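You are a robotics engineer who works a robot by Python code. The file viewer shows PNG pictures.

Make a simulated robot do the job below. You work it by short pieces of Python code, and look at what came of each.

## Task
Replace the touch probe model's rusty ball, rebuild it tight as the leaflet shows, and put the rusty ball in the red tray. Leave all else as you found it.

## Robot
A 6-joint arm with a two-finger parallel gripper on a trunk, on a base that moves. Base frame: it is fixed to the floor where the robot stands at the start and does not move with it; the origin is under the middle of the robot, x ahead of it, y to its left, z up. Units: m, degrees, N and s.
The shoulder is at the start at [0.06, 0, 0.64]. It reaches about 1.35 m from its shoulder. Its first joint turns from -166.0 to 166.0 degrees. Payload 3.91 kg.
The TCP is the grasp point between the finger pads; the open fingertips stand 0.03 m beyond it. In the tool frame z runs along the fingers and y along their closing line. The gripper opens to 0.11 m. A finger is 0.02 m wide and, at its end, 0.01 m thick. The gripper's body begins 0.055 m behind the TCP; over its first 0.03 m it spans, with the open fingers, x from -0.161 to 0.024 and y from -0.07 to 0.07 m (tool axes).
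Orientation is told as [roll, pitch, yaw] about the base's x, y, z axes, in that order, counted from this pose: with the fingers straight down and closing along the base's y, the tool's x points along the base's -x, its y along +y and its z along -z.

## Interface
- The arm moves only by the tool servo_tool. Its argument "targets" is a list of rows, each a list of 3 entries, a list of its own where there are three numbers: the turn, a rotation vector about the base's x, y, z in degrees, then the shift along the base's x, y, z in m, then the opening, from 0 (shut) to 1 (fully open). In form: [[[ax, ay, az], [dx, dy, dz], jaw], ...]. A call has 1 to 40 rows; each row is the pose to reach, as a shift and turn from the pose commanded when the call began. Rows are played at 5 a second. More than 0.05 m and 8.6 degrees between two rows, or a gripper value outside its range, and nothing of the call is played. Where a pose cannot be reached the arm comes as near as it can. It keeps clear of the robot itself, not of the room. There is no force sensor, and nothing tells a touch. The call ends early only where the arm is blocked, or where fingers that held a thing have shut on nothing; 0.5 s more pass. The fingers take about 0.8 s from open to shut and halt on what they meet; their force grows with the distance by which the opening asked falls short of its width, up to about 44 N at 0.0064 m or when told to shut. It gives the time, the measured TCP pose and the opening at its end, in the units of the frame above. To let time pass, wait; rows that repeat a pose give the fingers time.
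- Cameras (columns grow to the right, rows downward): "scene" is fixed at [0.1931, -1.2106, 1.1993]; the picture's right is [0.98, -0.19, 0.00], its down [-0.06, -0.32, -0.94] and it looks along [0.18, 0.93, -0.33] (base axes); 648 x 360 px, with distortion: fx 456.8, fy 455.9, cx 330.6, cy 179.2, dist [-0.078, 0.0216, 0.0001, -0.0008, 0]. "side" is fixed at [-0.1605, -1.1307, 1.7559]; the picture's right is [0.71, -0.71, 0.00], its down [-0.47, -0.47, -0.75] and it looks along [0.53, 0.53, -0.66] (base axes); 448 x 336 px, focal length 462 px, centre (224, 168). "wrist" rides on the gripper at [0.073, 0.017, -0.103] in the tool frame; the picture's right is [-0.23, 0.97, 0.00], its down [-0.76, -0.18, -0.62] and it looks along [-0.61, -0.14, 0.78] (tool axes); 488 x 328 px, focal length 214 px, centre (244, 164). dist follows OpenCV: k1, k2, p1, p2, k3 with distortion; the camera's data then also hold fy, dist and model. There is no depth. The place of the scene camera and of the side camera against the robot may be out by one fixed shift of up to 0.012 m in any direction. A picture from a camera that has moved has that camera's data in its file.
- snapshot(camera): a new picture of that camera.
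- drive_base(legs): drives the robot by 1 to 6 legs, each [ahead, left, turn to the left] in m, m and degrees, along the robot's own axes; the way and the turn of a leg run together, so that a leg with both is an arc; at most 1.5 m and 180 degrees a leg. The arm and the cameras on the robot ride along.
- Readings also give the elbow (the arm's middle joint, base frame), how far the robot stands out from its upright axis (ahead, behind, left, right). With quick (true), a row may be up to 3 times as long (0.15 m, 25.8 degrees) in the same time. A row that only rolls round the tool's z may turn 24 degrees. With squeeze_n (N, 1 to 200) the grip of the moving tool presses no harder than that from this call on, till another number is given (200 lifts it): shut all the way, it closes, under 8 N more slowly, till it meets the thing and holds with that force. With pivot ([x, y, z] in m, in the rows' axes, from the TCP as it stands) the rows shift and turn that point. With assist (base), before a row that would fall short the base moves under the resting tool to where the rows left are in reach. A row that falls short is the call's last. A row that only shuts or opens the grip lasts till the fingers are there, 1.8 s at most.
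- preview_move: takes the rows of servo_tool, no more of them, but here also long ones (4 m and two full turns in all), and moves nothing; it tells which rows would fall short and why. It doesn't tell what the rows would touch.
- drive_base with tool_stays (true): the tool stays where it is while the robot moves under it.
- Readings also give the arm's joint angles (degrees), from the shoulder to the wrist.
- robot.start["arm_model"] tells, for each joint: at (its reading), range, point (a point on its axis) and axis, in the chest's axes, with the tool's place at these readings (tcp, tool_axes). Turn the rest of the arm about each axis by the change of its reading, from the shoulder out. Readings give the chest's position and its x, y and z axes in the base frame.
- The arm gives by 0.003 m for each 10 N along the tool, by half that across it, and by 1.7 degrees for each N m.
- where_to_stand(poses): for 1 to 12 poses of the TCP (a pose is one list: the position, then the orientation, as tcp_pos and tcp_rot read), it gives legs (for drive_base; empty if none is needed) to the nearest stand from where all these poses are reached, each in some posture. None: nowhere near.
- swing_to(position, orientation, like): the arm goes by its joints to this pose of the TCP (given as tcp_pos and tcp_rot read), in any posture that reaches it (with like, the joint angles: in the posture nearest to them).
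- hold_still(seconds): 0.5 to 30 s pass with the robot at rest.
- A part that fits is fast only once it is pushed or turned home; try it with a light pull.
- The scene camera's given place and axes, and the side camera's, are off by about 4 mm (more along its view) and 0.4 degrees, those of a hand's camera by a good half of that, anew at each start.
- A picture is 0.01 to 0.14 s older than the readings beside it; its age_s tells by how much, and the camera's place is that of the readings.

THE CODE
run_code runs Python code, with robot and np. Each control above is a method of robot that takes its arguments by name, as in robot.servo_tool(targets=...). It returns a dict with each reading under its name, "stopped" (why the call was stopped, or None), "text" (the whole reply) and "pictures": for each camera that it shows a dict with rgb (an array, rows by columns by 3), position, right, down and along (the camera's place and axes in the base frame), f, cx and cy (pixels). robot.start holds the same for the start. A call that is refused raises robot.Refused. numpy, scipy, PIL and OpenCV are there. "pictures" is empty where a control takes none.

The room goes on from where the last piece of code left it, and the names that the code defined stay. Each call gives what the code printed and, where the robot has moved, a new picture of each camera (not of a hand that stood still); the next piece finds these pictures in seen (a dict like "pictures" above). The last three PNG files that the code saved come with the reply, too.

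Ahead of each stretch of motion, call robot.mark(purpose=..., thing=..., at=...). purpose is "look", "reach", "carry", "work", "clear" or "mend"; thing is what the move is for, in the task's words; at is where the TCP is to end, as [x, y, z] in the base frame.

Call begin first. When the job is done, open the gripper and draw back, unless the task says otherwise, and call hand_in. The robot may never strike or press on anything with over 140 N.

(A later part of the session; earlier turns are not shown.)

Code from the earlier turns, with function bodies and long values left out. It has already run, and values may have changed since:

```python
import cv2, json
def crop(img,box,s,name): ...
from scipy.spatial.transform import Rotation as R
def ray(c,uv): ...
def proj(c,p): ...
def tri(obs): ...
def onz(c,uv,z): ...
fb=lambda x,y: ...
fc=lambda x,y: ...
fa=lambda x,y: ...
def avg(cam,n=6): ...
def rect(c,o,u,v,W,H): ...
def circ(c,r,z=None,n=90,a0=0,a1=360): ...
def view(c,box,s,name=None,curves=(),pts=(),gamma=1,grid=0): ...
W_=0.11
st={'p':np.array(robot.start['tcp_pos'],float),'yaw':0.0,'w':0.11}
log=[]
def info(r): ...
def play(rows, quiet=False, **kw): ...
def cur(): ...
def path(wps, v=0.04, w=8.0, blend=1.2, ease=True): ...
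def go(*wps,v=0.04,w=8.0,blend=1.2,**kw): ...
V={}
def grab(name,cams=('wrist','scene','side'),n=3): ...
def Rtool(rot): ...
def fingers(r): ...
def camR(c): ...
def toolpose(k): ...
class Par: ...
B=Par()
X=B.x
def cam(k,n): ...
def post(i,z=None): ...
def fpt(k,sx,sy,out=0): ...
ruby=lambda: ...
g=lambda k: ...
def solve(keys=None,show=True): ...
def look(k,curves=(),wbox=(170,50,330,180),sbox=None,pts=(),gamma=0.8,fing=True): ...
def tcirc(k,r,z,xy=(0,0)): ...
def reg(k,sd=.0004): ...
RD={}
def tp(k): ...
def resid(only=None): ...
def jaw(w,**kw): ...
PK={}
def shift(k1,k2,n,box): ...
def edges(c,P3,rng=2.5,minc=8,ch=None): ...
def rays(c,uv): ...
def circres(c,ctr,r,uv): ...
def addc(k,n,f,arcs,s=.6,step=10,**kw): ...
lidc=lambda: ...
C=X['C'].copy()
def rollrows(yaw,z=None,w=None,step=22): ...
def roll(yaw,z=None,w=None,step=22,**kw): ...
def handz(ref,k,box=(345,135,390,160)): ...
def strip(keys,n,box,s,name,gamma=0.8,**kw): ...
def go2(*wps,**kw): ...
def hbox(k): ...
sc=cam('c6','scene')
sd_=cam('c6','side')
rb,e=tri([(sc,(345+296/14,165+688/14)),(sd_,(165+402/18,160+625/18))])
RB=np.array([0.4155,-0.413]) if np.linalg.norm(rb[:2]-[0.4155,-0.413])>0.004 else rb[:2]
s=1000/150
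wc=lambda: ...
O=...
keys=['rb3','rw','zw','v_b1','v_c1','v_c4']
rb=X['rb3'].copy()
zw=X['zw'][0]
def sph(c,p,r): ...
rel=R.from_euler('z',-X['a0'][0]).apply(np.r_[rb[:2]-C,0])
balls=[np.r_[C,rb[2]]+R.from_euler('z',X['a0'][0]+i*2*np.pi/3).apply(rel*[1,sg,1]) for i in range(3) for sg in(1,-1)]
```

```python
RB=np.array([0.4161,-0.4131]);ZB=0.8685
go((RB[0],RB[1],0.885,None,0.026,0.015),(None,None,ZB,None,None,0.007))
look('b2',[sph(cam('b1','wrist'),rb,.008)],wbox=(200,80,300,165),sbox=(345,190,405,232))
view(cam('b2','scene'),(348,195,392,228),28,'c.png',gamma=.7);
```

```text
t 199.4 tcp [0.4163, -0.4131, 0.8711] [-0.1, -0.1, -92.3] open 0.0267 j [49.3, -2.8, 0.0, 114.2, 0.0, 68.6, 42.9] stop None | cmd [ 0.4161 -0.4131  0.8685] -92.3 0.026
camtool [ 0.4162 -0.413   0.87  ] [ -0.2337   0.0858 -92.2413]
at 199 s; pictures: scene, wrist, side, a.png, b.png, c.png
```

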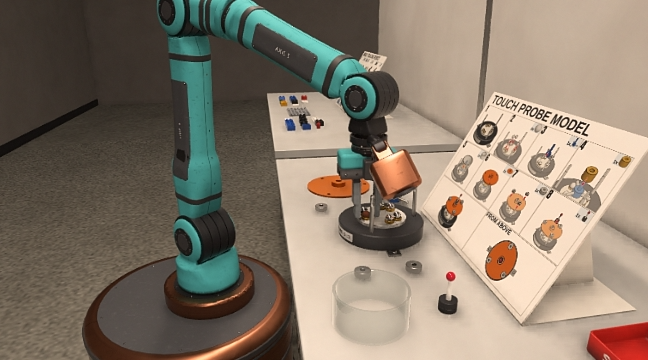

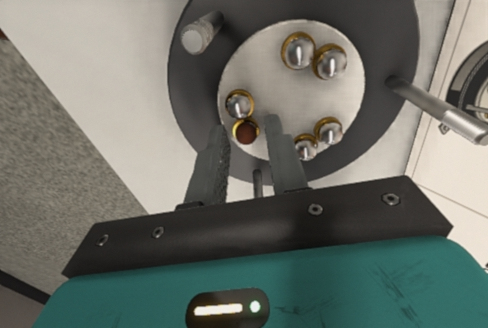

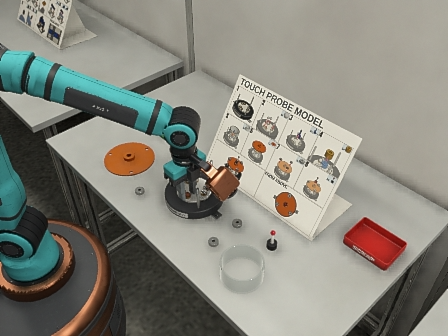

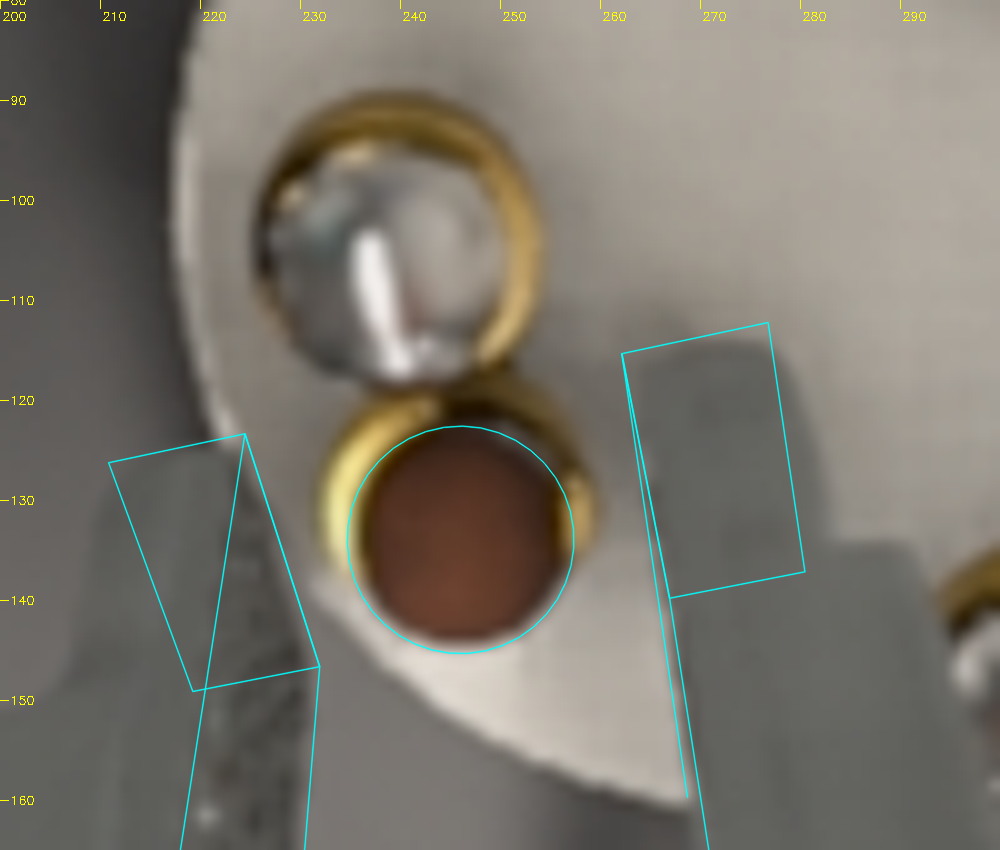

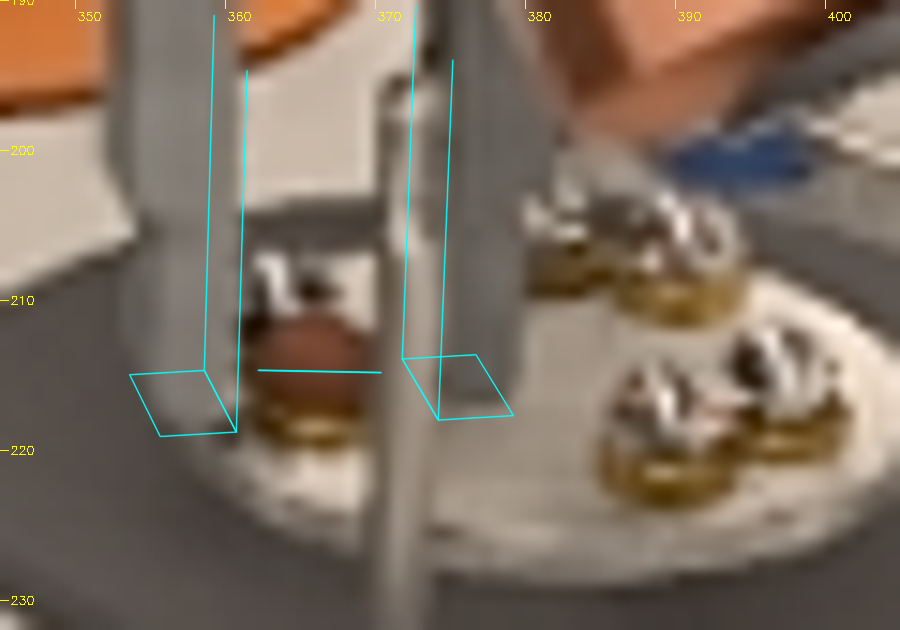

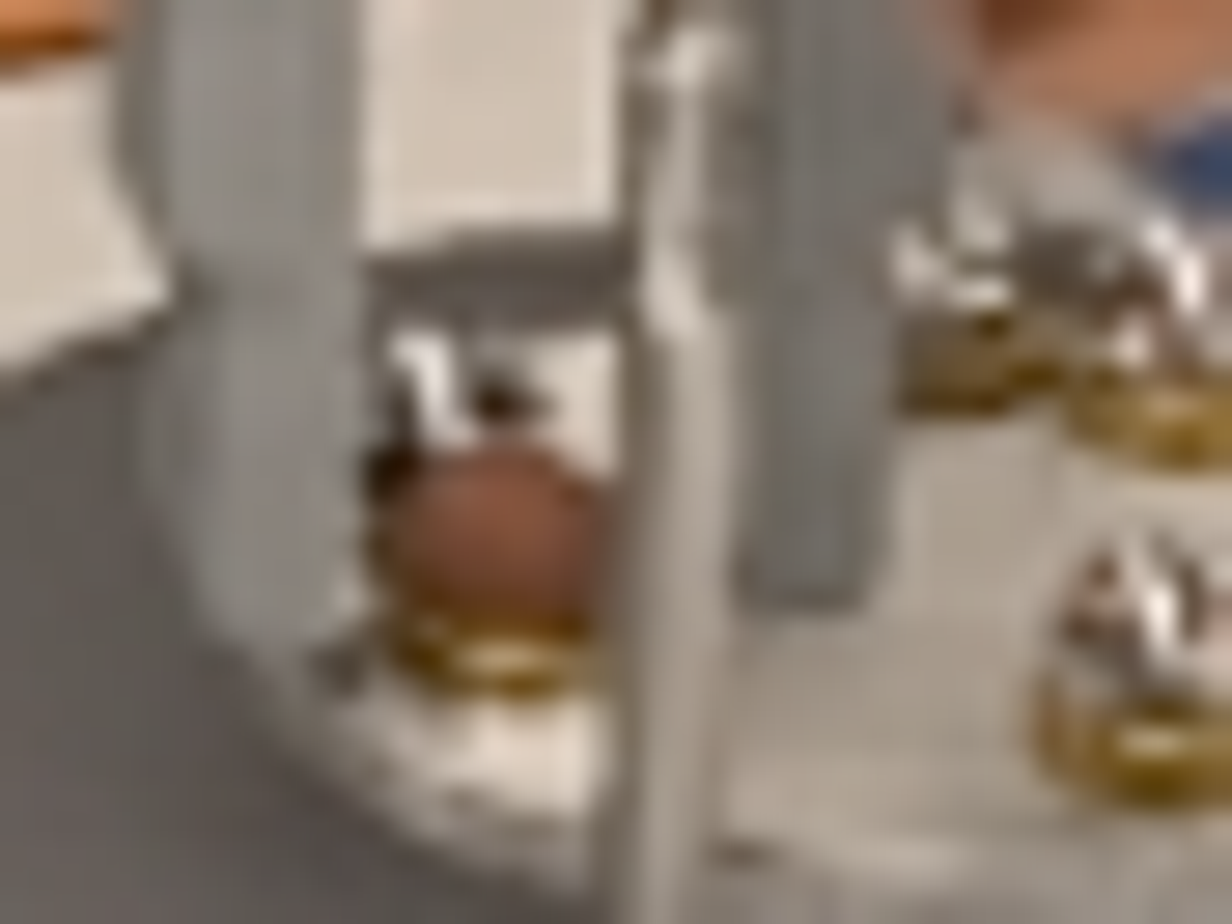

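```python
ZB=0.8678
go((None,None,ZB,None,0.022,0.003),blend=0.4)
robot.mark(purpose='carry',thing='rusty ball',at=[0.655,-0.865,0.84])
jaw(0,squeeze_n=15);grab('b3');reg('b3')
strip(['b2','b3'],'wrist',(200,80,300,165),7,'a.png');strip(['b2','b3'],'scene',(348,195,392,228),16,'b.png')
```

```text
t 199.7 tcp [0.4163, -0.413, 0.8708] [-0.2, 0.0, -92.3] open 0.0217 j [49.3, -2.8, 0.0, 114.2, 0.0, 68.7, 43.0] stop None | cmd [ 0.4161 -0.4131  0.8678] -92.3 0.022
t 200.7 tcp [0.4162, -0.413, 0.8708] [-0.1, 0.3, -92.3] open 0.0148 j [49.4, -2.8, 0.0, 114.2, 0.1, 68.7, 42.9] stop None | cmd [ 0.4161 -0.4131  0.8678] -92.3 0.0
at 201 s; pictures: scene, wrist, side, a.png, b.png
```

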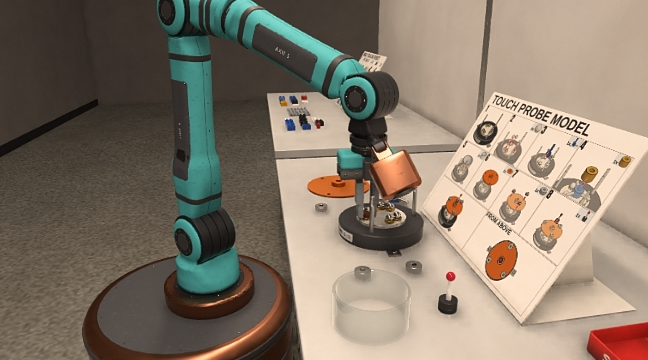

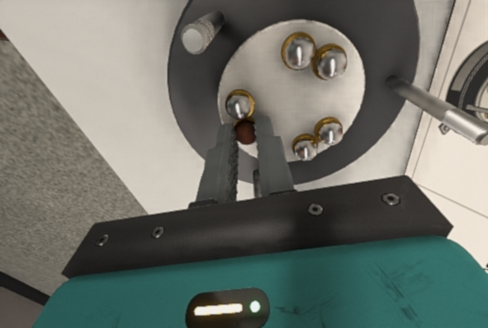

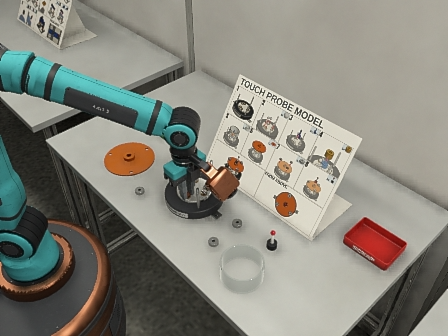

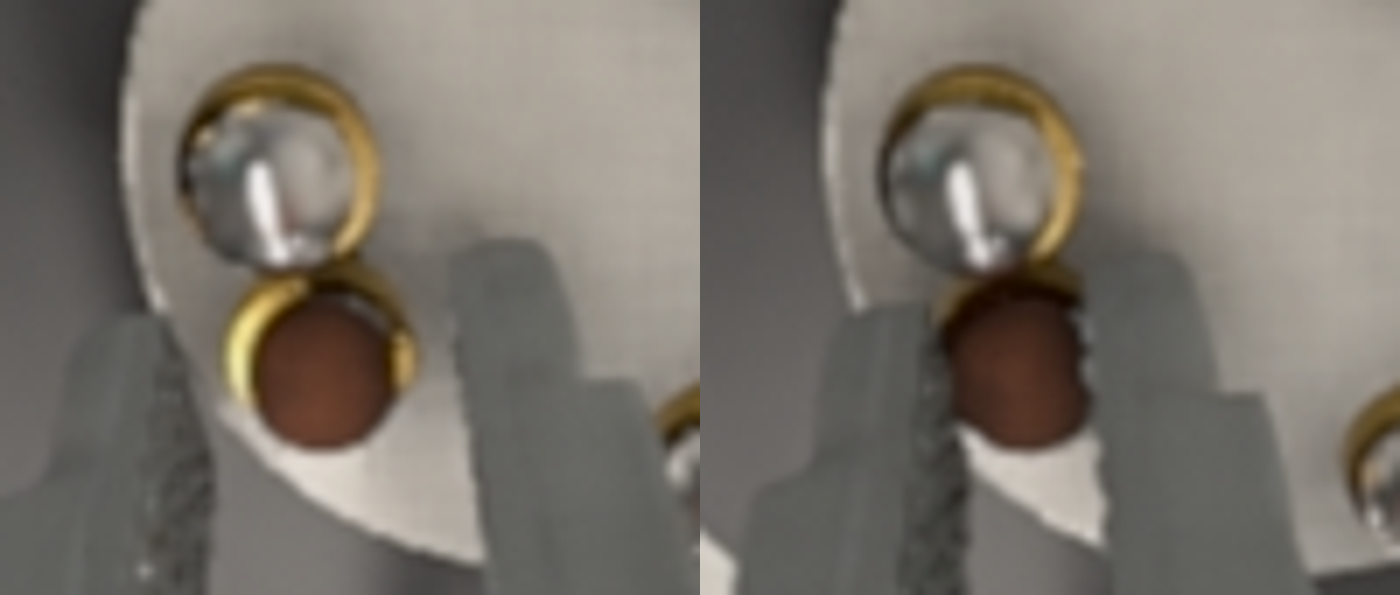

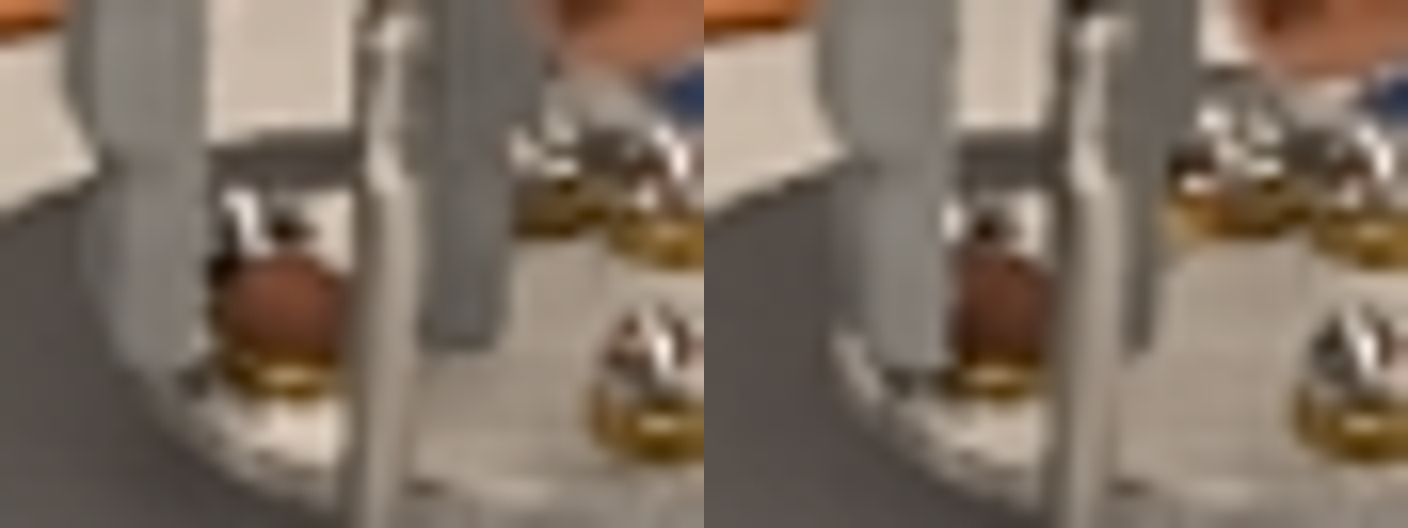

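```python
go((None,None,0.878,None,None,0.005));grab('b4');reg('b4')
print(shift('b3','b4','wrist',(238,128,254,148)))
strip(['b3','b4'],'wrist',(200,80,300,165),7,'a.png');strip(['b3','b4'],'scene',(348,195,392,228),16,'b.png')
tr=np.array([[0.607,-0.804,.83],[0.705,-0.805,.83],[0.708,-0.925,.83],[0.61,-0.92,.83],[0.607,-0.804,.83]])
view(sd_,(330,200,420,280),10,'c.png',[tr],[[0.645,-0.872,0.803]]);
```

```text
t 201.9 tcp [0.4165, -0.4129, 0.8794] [-0.2, 0.3, -92.3] open 0.0148 j [49.3, -3.0, 0.0, 113.4, 0.0, 69.7, 42.9] stop None | cmd [ 0.4161 -0.4131  0.878 ] -92.3 0.0
(array([-0.15, -0.13]), 0.875)
at 202 s; pictures: scene, wrist, side, a.png, b.png, c.png
```

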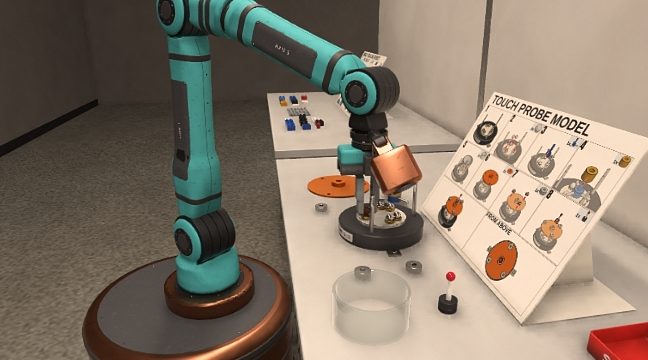

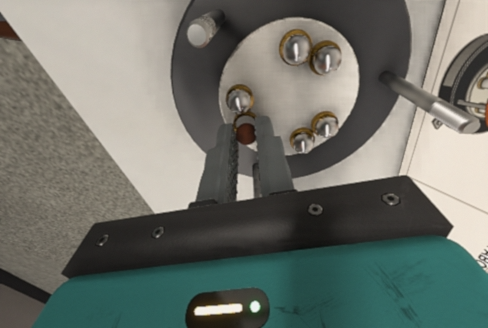

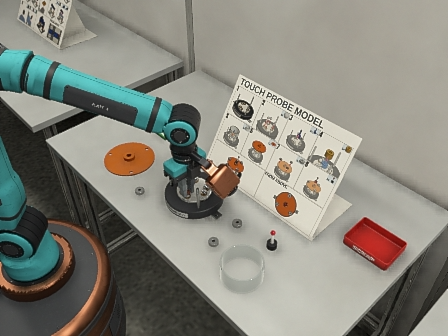

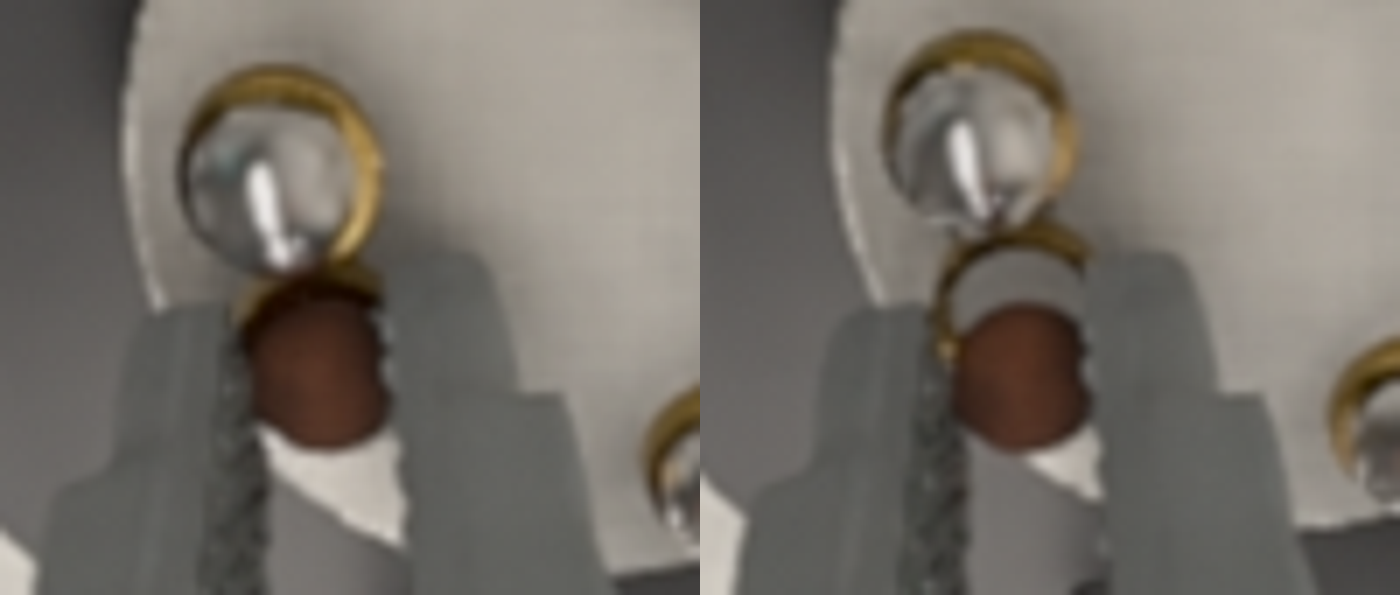

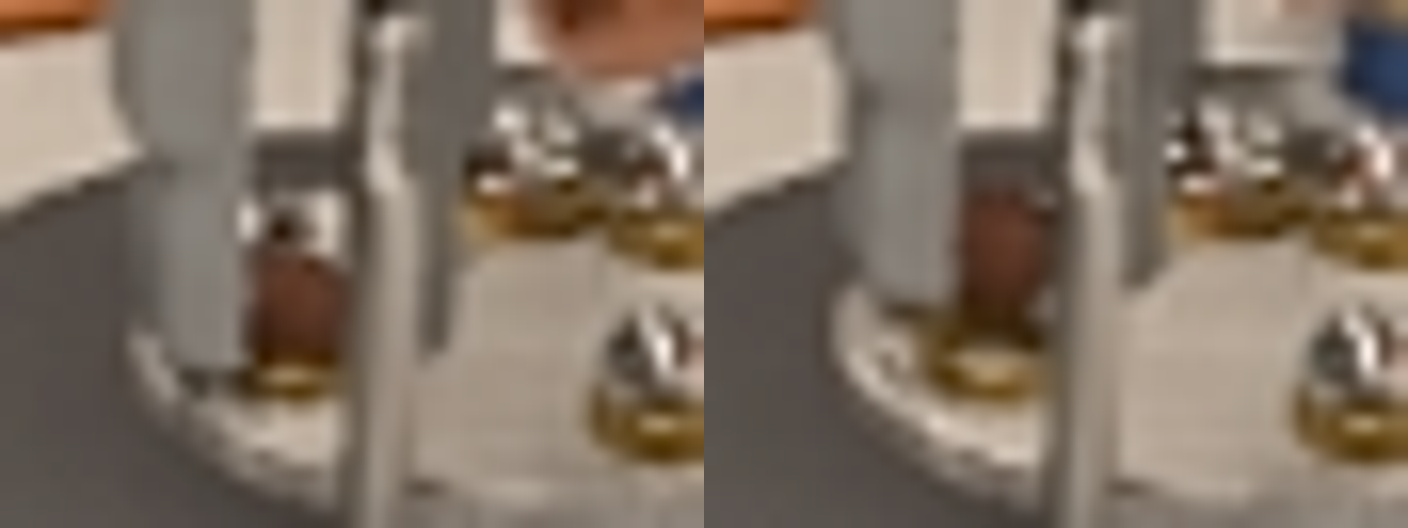

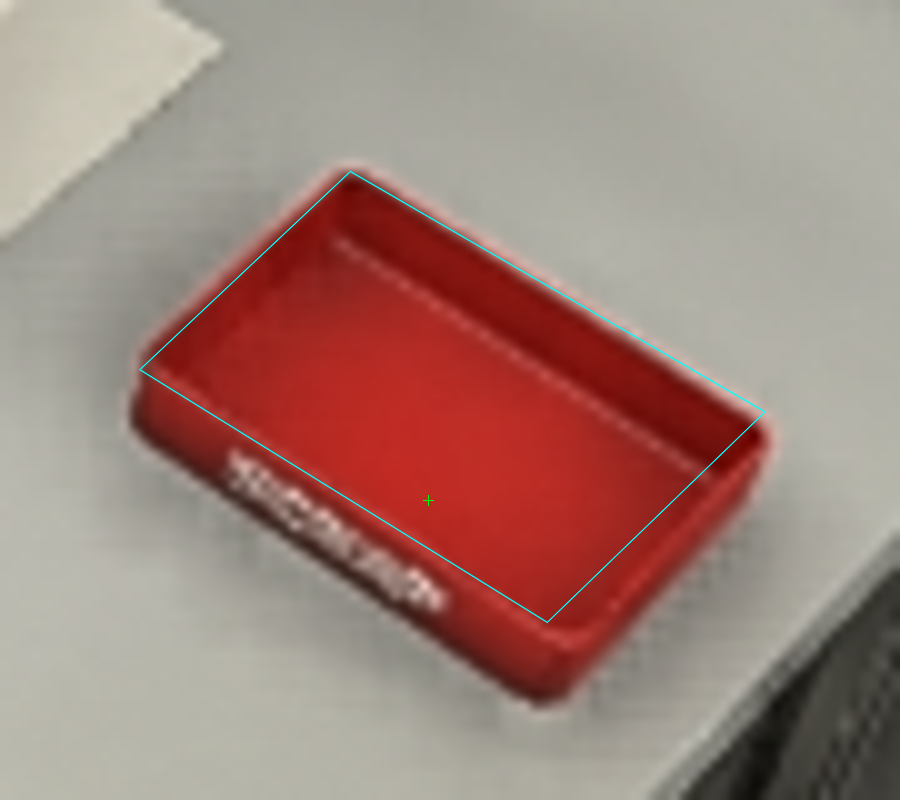

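```python
go((None,None,0.958,None,None,0.025),(0.45,-0.65,0.958,-120,None),(0.52,-0.835,0.955,-140,None),(0.648,-0.875,0.93,-150,None,0.035),(None,None,0.885,None,None,0.025))
look('t1',[tr],wbox=(60,0,440,220),sbox=(500,180,648,360),pts=[[0.648,-0.875,0.803]],fing=False)
```

```text
STOPPED time: 207.1
tcp_pos: [0.5964, -0.8636, 0.9526]
tcp_rot: [-0.1, -0.2, -146.7]
opening: 0.0148
joint angles: [58.2, 51.9, 0.0, 22.2, -0.1, 105.5, 88.5]
elbow: [0.32, -0.4224, 0.9696]
out of reach, approached as far as the arm can: row 19 (row 19: the arm is stretched; short by 0.017 m and 1.0 degrees)
joints allow a turn about the tool's z of: [60.0, -240.0]
robot x, y, heading: [-0.0043, -0.0002, 0.1]
stands out: [0.692, 0.305, 0.305, 0.996]
chest position: [0.0626, -0.002, 0.639]
chest axes: [[1.0, 0.0003, -0.0038], [-0.0003, 1.0, 0.0047], [0.0038, -0.0047, 1.0]]
stopped in row 20: the arm was blocked; the commanded pose is now the measured one
Traceback (most recent call last):
  File "code47", line 2, in <module>
    go((None,None,0.958,None,None,0.025),(0.45,-0.65,0.958,-120,None),(0.52,-0.835,0.955,-140,None),(0.648,-0.875,0.93,-150,None,0.035),(None,None,0.885,None,None,0.025))
    ~~^^^^^^^^^^^^^^^^^^^^^^^^^^^^^^^^^^^^^^^^^^^^^^^^^^^^^^^^^^^^^^^^^^^^^^^^^^^^^^^^^^^^^^^^^^^^^^^^^^^^^^^^^^^^^^^^^^^^^^^^^^^^^^^^^^^^^^^^^^^^^^^^^^^^^^^^^^^^^^^^^^^^
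  File "code5", line 37, in go
    def go(*wps,v=0.04,w=8.0,blend=1.2,**kw): return play(path(wps,v,w,blend),**kw)
                                                     ~~~~^^^^^^^^^^^^^^^^^^^^^^^^^^
  File "code5", line 17, in play
    print('STOPPED',r['text']);raise RuntimeError('stopped')
                               ^^^^^^^^^^^^^^^^^^^^^^^^^^^^^
RuntimeError: stopped
at 207 s; pictures: scene, wrist, side
```

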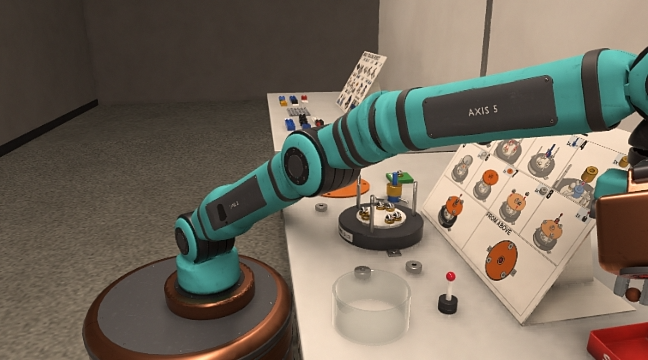

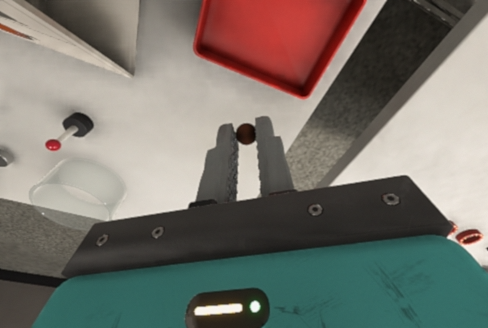

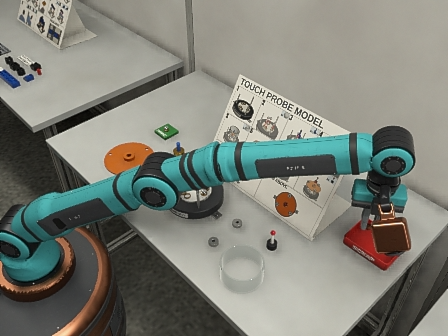

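```python
r=log[-1][1];st['p']=np.array(r['tcp_pos']);st['yaw']=r['tcp_rot'][2]
grab('t1');reg('t1');p_,Rt_=toolpose('t1');print(p_,R.from_matrix(Rt_@np.diag([-1,1,-1.])).as_euler('xyz',degrees=True))
wc_=cam('t1','wrist')
for uv in((194,47),(307,99),(366,0)): print(onz(wc_,uv,0.83))
print('leaflet corner',onz(wc_,(135,76),0.8),'leaflet moved?',shift('start','t1','scene',(470,215,540,300)))
R0=R.from_euler('xyz',[-0.1,-0.15,st['yaw']],degrees=True)
def Rcmd(yaw,tilt): return R.from_euler('y',-tilt,degrees=True)*R.from_euler('z',yaw,degrees=True)
p0=st['p'].copy()
poses=[(0.602,-0.862,0.943,-147,3),(0.615,-0.86,0.926,-148,9),(0.629,-0.858,0.906,-149,15),(0.639,-0.857,0.885,-150,19),(0.642,-0.857,0.866,-150,20),(0.642,-0.857,0.852,-150,20),(0.642,-0.857,0.845,-150,20),(0.642,-0.857,0.842,-150,20)]
T=[[list((Rcmd(q[3],q[4])*R0.inv()).as_rotvec(degrees=True)),list(np.array(q[:3])-p0),0.0] for q in poses]
T=json.loads(json.dumps(T))
print(robot.preview_move(targets=T)['text'])
view(wc_,(60,0,440,220),3,'a.png',[tr],[[0.651,-0.857,0.803]]);
```

```text
[ 0.5961 -0.8632  0.9505] [   0.0365   -0.0727 -146.7221]
[ 0.6152 -0.8041  0.83  ]
[ 0.6077 -0.9314  0.83  ]
[ 0.7007 -0.9338  0.83  ]
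leaflet corner [ 0.5549 -0.7418  0.8   ] leaflet moved? (array([0.01, 0.03]), 0.991)
every row is in reach
at 207 s; pictures: scene, wrist, side, a.png
```

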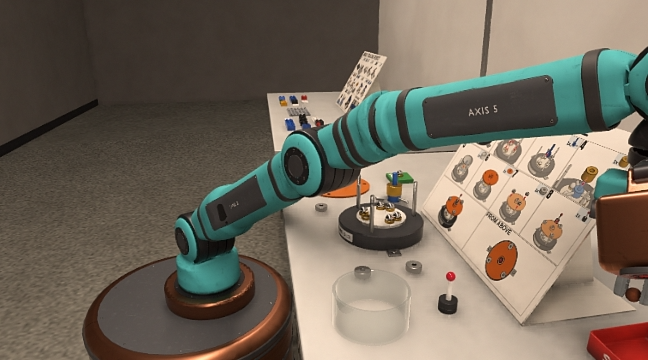

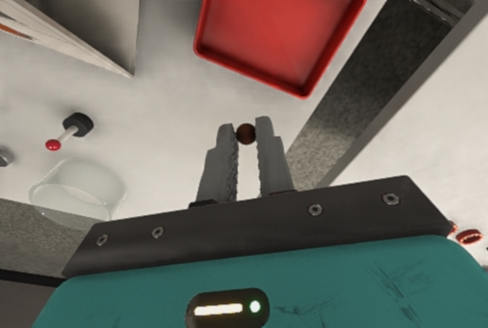

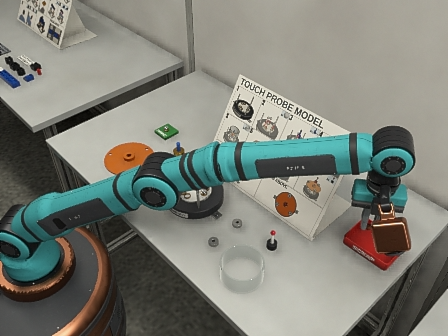

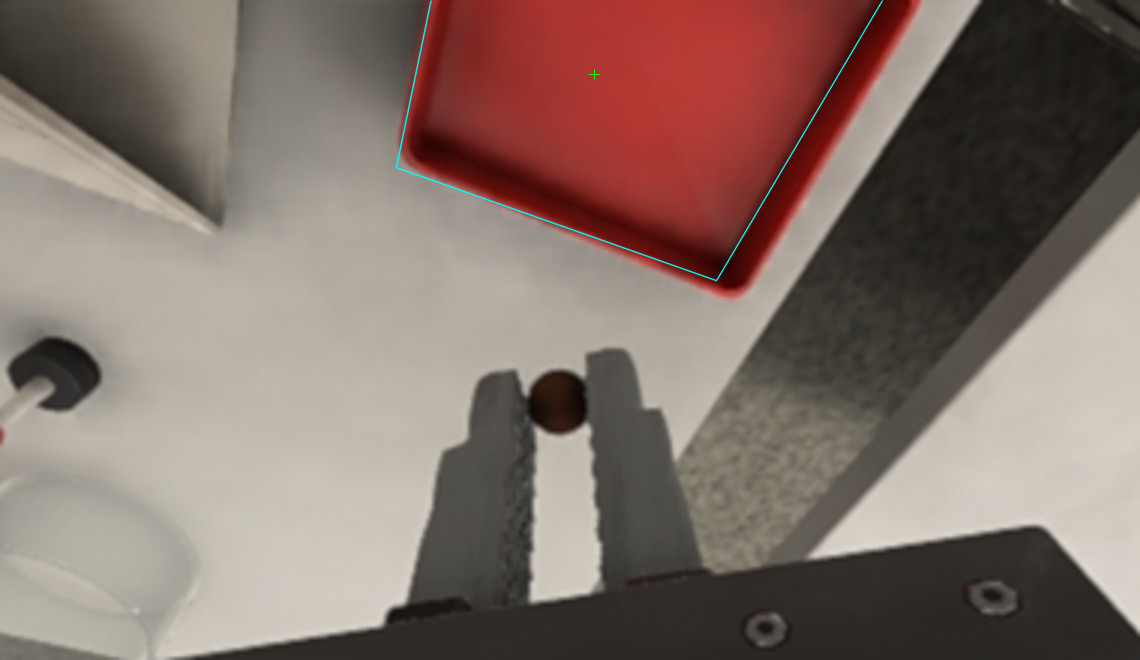

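```python
st['R']=R0
def playT(poses,**kw):
    T=[[[float(v) for v in (Rcmd(q[3],q[4])*st['R'].inv()).as_rotvec(degrees=True)],[float(v) for v in np.array(q[:3])-st['p']],float(q[5]/W_)] for q in poses]
    r=robot.servo_tool(targets=T,**kw);q=poses[-1]
    st.update(p=np.array(q[:3],float),yaw=float(q[3]),w=float(q[5]),R=Rcmd(q[3],q[4]))
    log.append((dict(st),{k:v for k,v in r.items() if k!='pictures'}));info(r);print('elbow',r['elbow'])
    if r['stopped']: print(r['text']);raise RuntimeError
    return r
poses=[(0.602,-0.862,0.943,-147,3),(0.616,-0.86,0.926,-148,9),(0.631,-0.858,0.906,-149,15),(0.642,-0.857,0.885,-150,19),(0.645,-0.857,0.866,-150,20),(0.645,-0.857,0.852,-150,20),(0.645,-0.857,0.846,-150,20),(0.645,-0.857,0.8435,-150,20)]
robot.mark(purpose='carry',thing='rusty ball',at=[0.645,-0.857,0.8435])
playT([q+(0,) for q in poses])
grab('t2')
strip(['t2'],'wrist',(60,0,440,220),3,'a.png')
```

```text
t 209.7 tcp [0.6439, -0.8546, 0.8423] [10.2, 17.3, -148.6] open 0.0148 j [59.1, 43.6, 0.0, 50.8, 17.8, 75.3, 88.0] stop None | cmd [ 0.645  -0.857   0.8435] -150.0 0.0
elbow [0.2861, -0.3799, 1.0362]
at 210 s; pictures: scene, wrist, side, a.png
```

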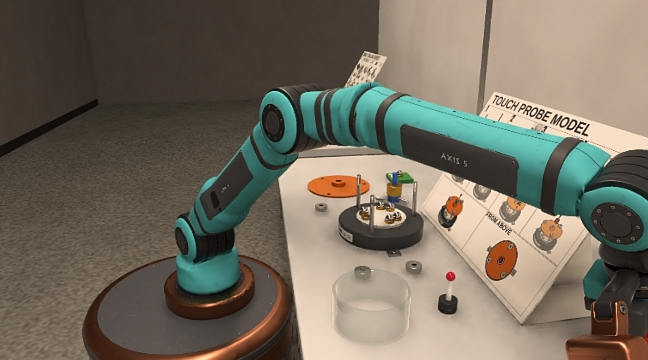

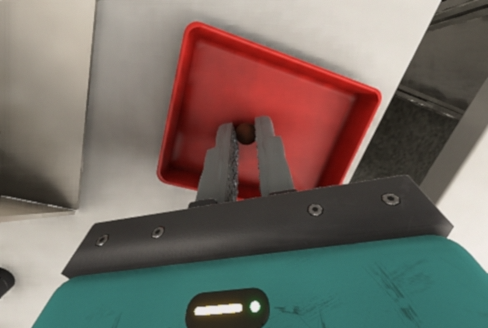

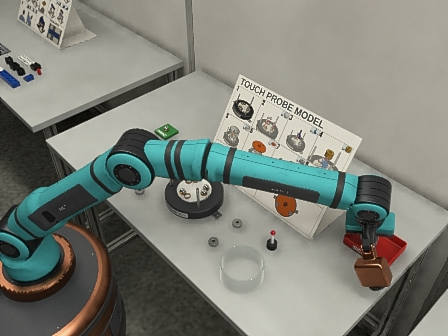

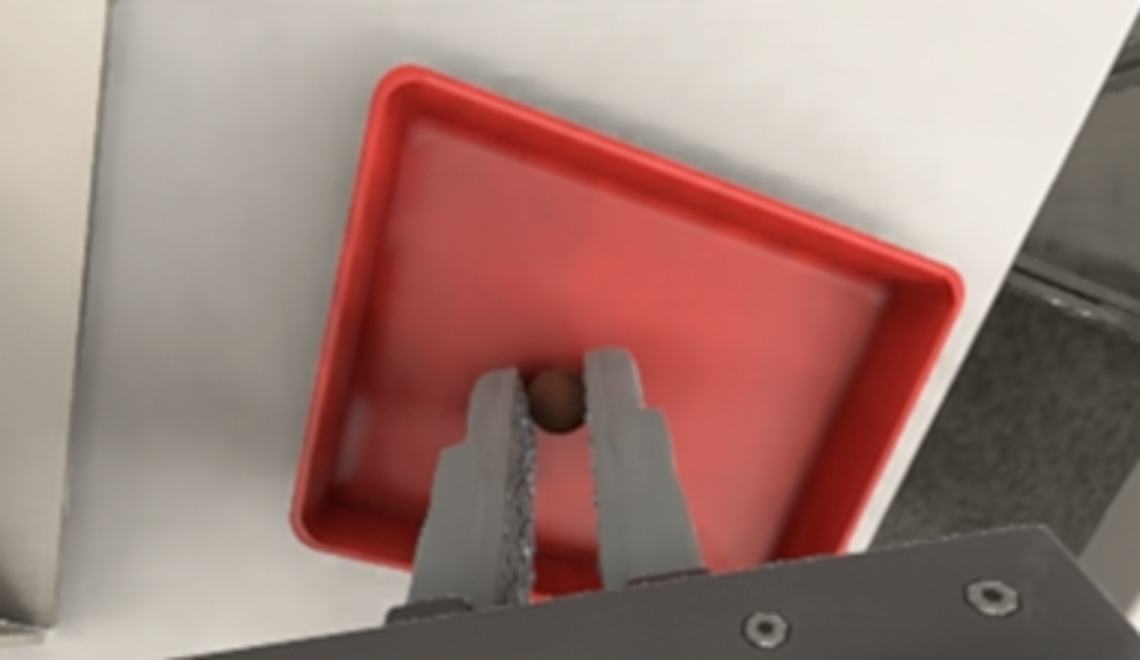

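```python
robot.mark(purpose='clear',thing='rusty ball',at=[0.62,-0.85,0.9])
playT([(0.645,-0.857,0.8435,-150,20,0.026)],squeeze_n=200);grab('t3')
NB=X['nb'][:2].copy()
robot.mark(purpose='reach',thing='spare ball',at=[NB[0],NB[1],0.848])
rows=path([(0.638,-0.857,0.888,None,None,0.02),(0.54,-0.815,0.925,None,None,0.035),(0.46,-0.62,0.968,None,None),(0.47,-0.35,0.97,-145,None),(0.56,-0.15,0.95,-140,None),(NB[0],NB[1],0.915,-140,0.03,0.03),(None,None,0.885,None,None,0.02)])
tl=np.interp(np.arange(len(rows)),[0,2,7],[20,18,0])
playT([(*q[:4],t,q[4]) for q,t in zip(rows,tl)])
look('e1',[],pts=[X['nb']],fing=False)
view(V['e1']['side'],(330,200,420,280),8,'c.png');
```

```text
t 210.3 tcp [0.6452, -0.8551, 0.8424] [10.2, 17.3, -148.7] open 0.0257 j [59.1, 43.6, 0.0, 50.7, 17.7, 75.4, 88.1] stop None | cmd [ 0.645  -0.857   0.8435] -150.0 0.026
elbow [0.2877, -0.3791, 1.0361]
t 216.9 tcp [0.5878, -0.1095, 0.8849] [-0.1, 0.1, -140.2] open 0.0286 j [11.8, -3.9, 0.0, 113.8, 0.2, 69.9, 128.3] stop None | cmd [ 0.5884 -0.1114  0.885 ] -140.0 0.03
elbow [0.0663, -0.0008, 1.2327]
camtool [ 0.5885 -0.1113  0.8865] [   0.0176    0.3399 -140.196 ]
at 217 s; pictures: scene, wrist, side, a.png, b.png, c.png
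```

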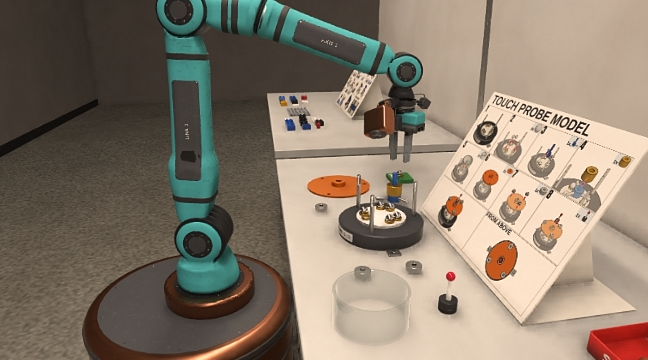

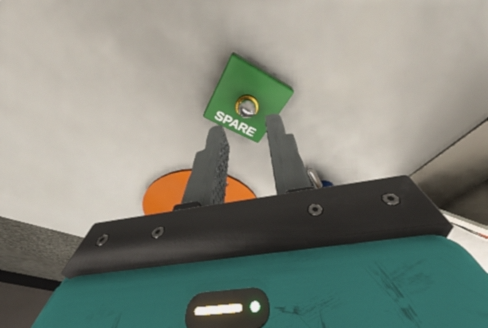

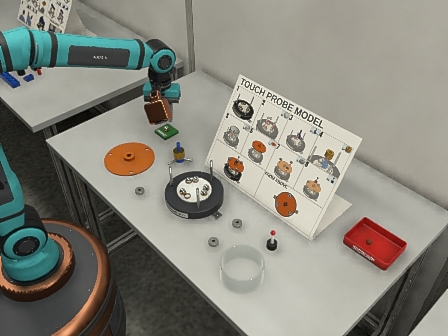

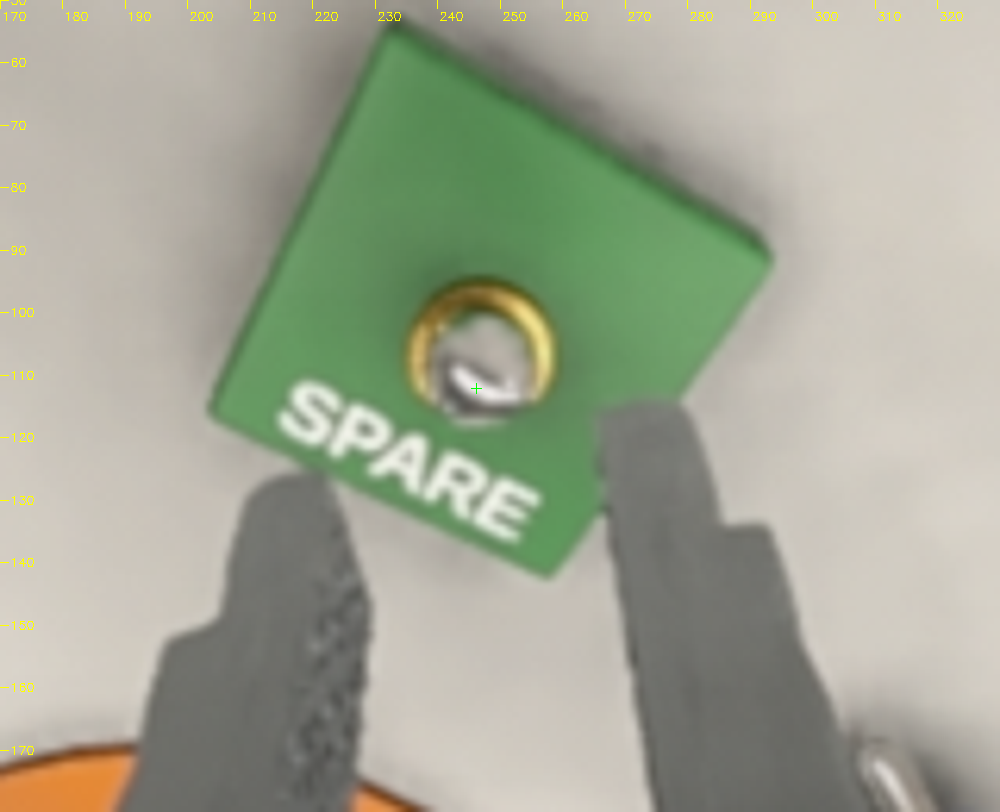

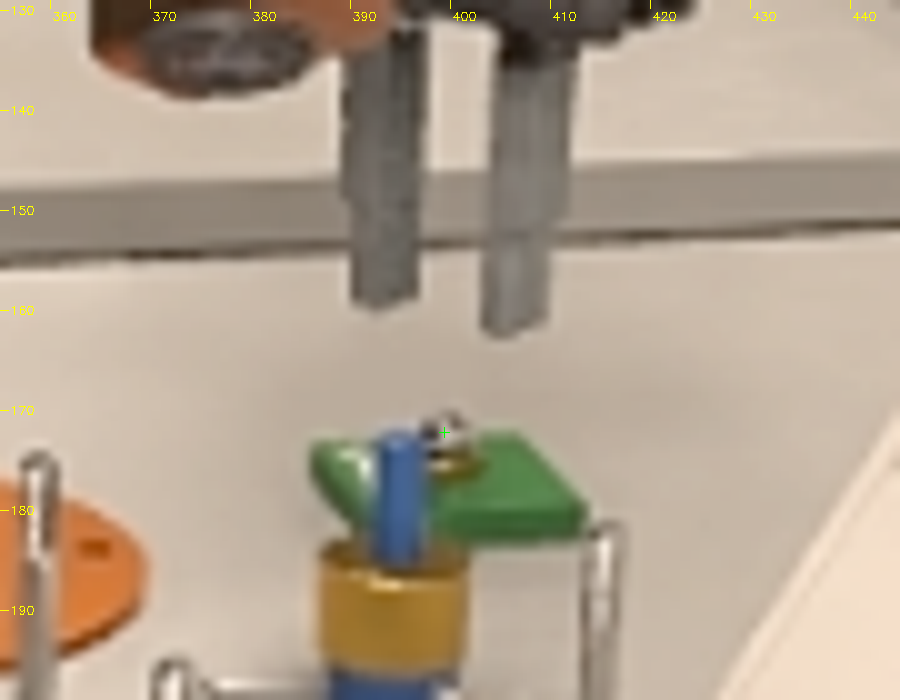

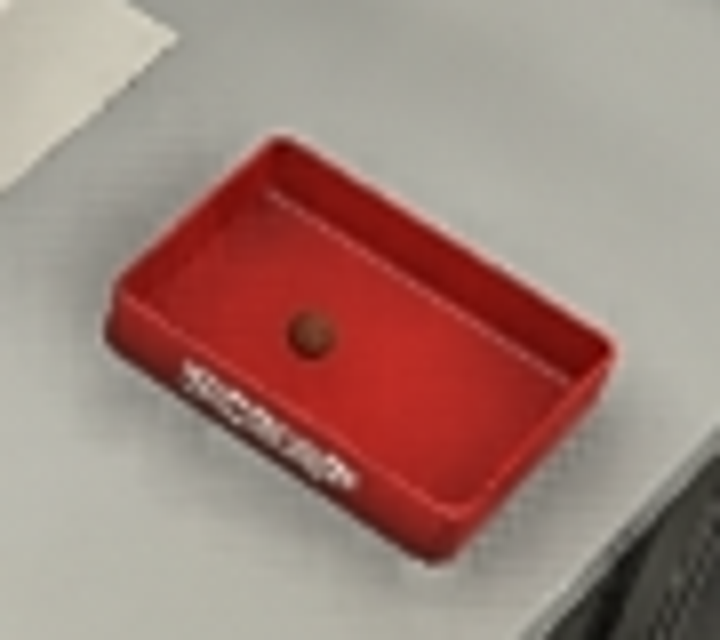

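```python
def errs(k):
    p,Rt=toolpose(k);s_=V[k]['st'];Rc=(s_['R'] if k in('t2','t3') else R.from_euler('z',s_['yaw'],degrees=True))
    e=(R.from_matrix(Rt@np.diag([-1,1,-1.]))*Rc.inv()).as_rotvec(degrees=True)
    return np.r_[(p-s_['p'])*1e3,(np.array(V[k]['r']['tcp_pos'])-s_['p'])*1e3,e]
old=np.array([errs(k) for k in('a2','a3','n1','n2','r1','l1','d1','k1','k2','c1','c2','b1','b2','d4','c5','k5')]);print(old.mean(0).round(2),old.std(0).round(2))
for k in('t2','t3','e1'): print(k,errs(k).round(2))
strip(['n1'],'wrist',(0,160,70,220),10,'a.png',grid=10);strip(['r1'],'wrist',(25,160,105,220),10,'b.png',grid=10);strip(['e1','b1'],'wrist',(225,85,270,130),16,'c.png',grid=10)
```

```text
[ 0.67  0.19  1.81 -0.2  -0.07  2.53  0.13  0.05  0.05] [0.56 0.8  0.83 0.78 0.76 0.71 0.16 0.14 0.09]
t2 [ 0.13  0.99 -1.13 -1.1   2.4  -1.2   0.01 -0.22 -0.14]
t3 [ 1.13  1.74 -1.77  0.2   1.9  -1.1   0.14 -0.03 -0.09]
e1 [ 0.44  2.26 -0.43 -0.6   1.89 -0.1   0.2  -0.27 -0.2 ]
at 217 s; pictures: a.png, b.png, c.png
```

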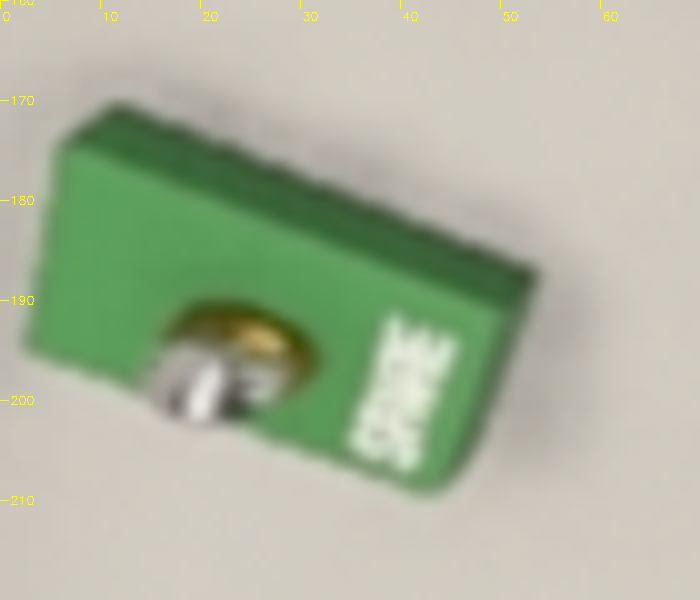

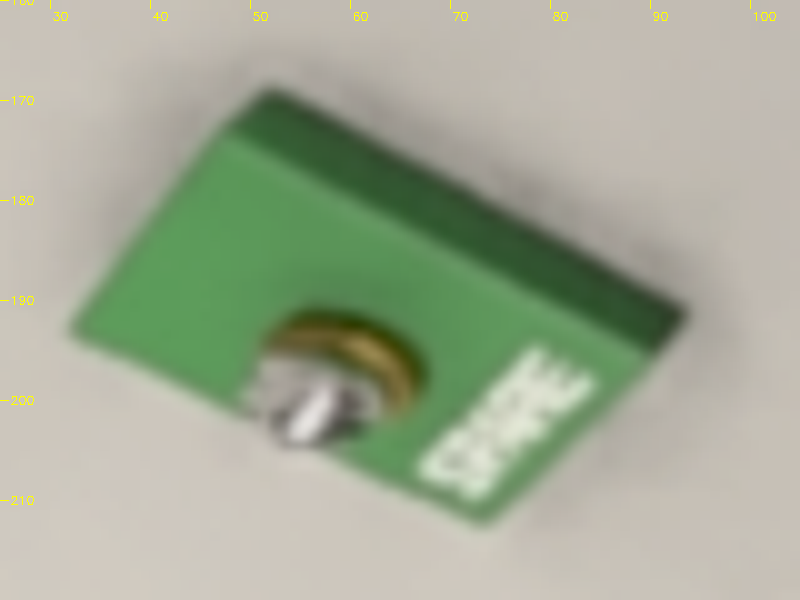

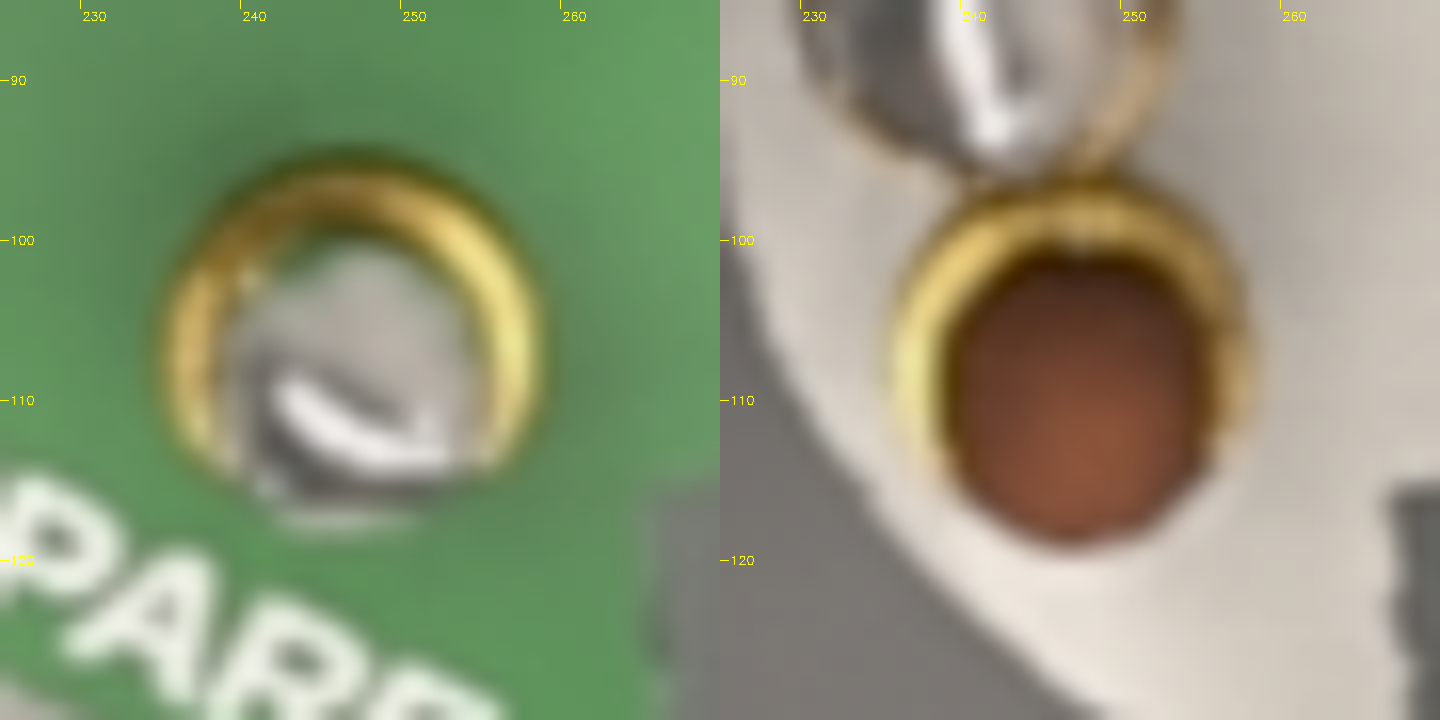

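```python
dl=np.array([-0.0003,0.0018,-0.0027]);st['p']=st['p']+dl;V['e1']['st']['p']=st['p'].copy();reg('e1',.0007)
st['R']=R.from_rotvec([0,-0.15,-0.18],degrees=True)*st['R']
RD.pop('t1',None)
q=proj(cam('e1','scene'),np.array([0.5885,-0.1113,0.8465]));x0,y0=round(q[0]-45),round(q[1]-35);print(x0,y0)
O+=[('e1','wrist',g('nb'),(247.0,109.3),.3),('r1','wrist',g('nb'),(56.3,199.3),.6),('n1','wrist',g('nb'),(21.0,197.5),.7),
('e1','scene',fpt('e1',0,-1,.005),(x0+38.4,y0+30.3),.5),('e1','scene',fpt('e1',0,1,.005),(x0+51.4,y0+33.1),.5)]
solve(['nb','v_e1','v_r1'])
print(tp('e1')[0],st['p'])
c=cam('c1','scene');nb=X['nb']
view(c,(380,160,420,190),25,'a.png',[sph(c,nb,.008),circ(nb,.01,nb[2]-.008,a0=190,a1=320)]);
```

```text
355 129
cost 80.66680156635036 402
nb [ 590.3 -109.2  819. ] +- [0.4 0.5 0.7]
v_e1 [0.1 0.1 0.3 0.  0.  0. ] +- [0.4 0.5 0.5 2.1 2.1 2.1]
v_r1 [ 0.1 -0.2  0.1  0.8  0.   0.7] +- [0.4 0.4 0.4 1.9 2.  1.8]
[ 0.5882 -0.1094  0.8842] [ 0.5881 -0.1096  0.8823]
at 217 s; pictures: a.png
```

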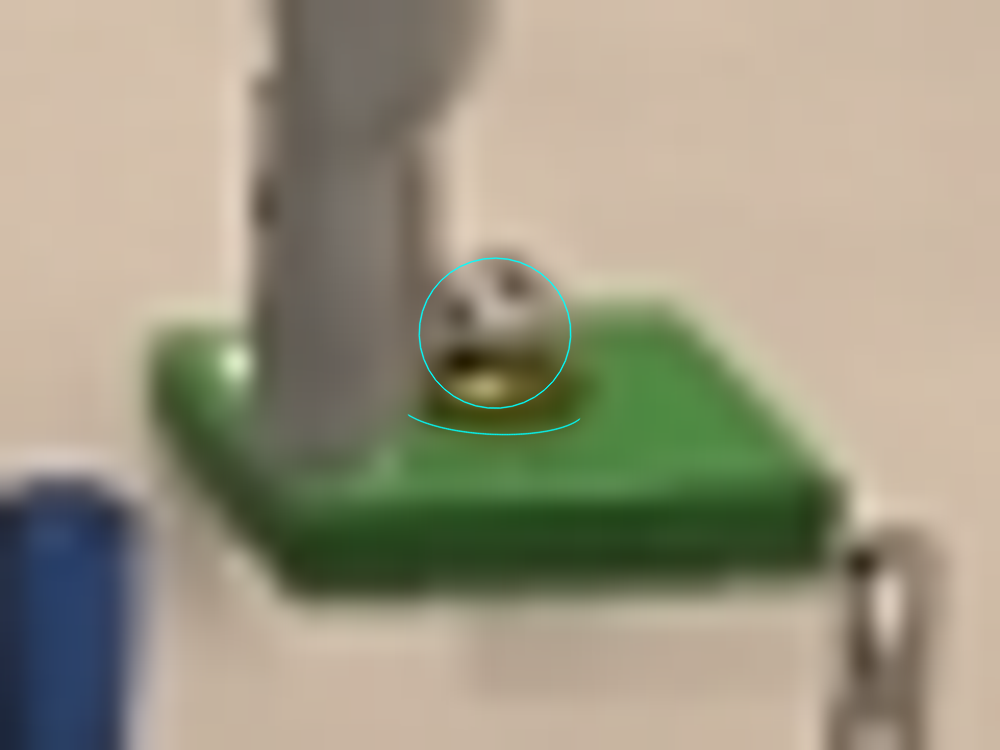

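```python
rows=path([(0.5901,-0.1094,0.86,None,0.025,0.015),(None,None,0.8436,None,None,0.007)])
playT([(*q[:4],0,q[4]) for q in rows])
grab('e2');reg('e2')
strip(['b2','e2'],'wrist',(215,105,280,160),11,'a.png',grid=10)
view(V['e2']['scene'],(380,155,420,190),22,'b.png');
```

```text
t 218.6 tcp [0.5889, -0.1093, 0.8458] [0.0, -0.1, -139.8] open 0.0257 j [11.7, -2.6, 0.0, 116.7, -0.1, 65.8, 128.2] stop None | cmd [ 0.5901 -0.1094  0.8436] -140.0 0.025
elbow [0.0795, -0.0041, 1.2327]
at 219 s; pictures: scene, wrist, side, a.png, b.png
```

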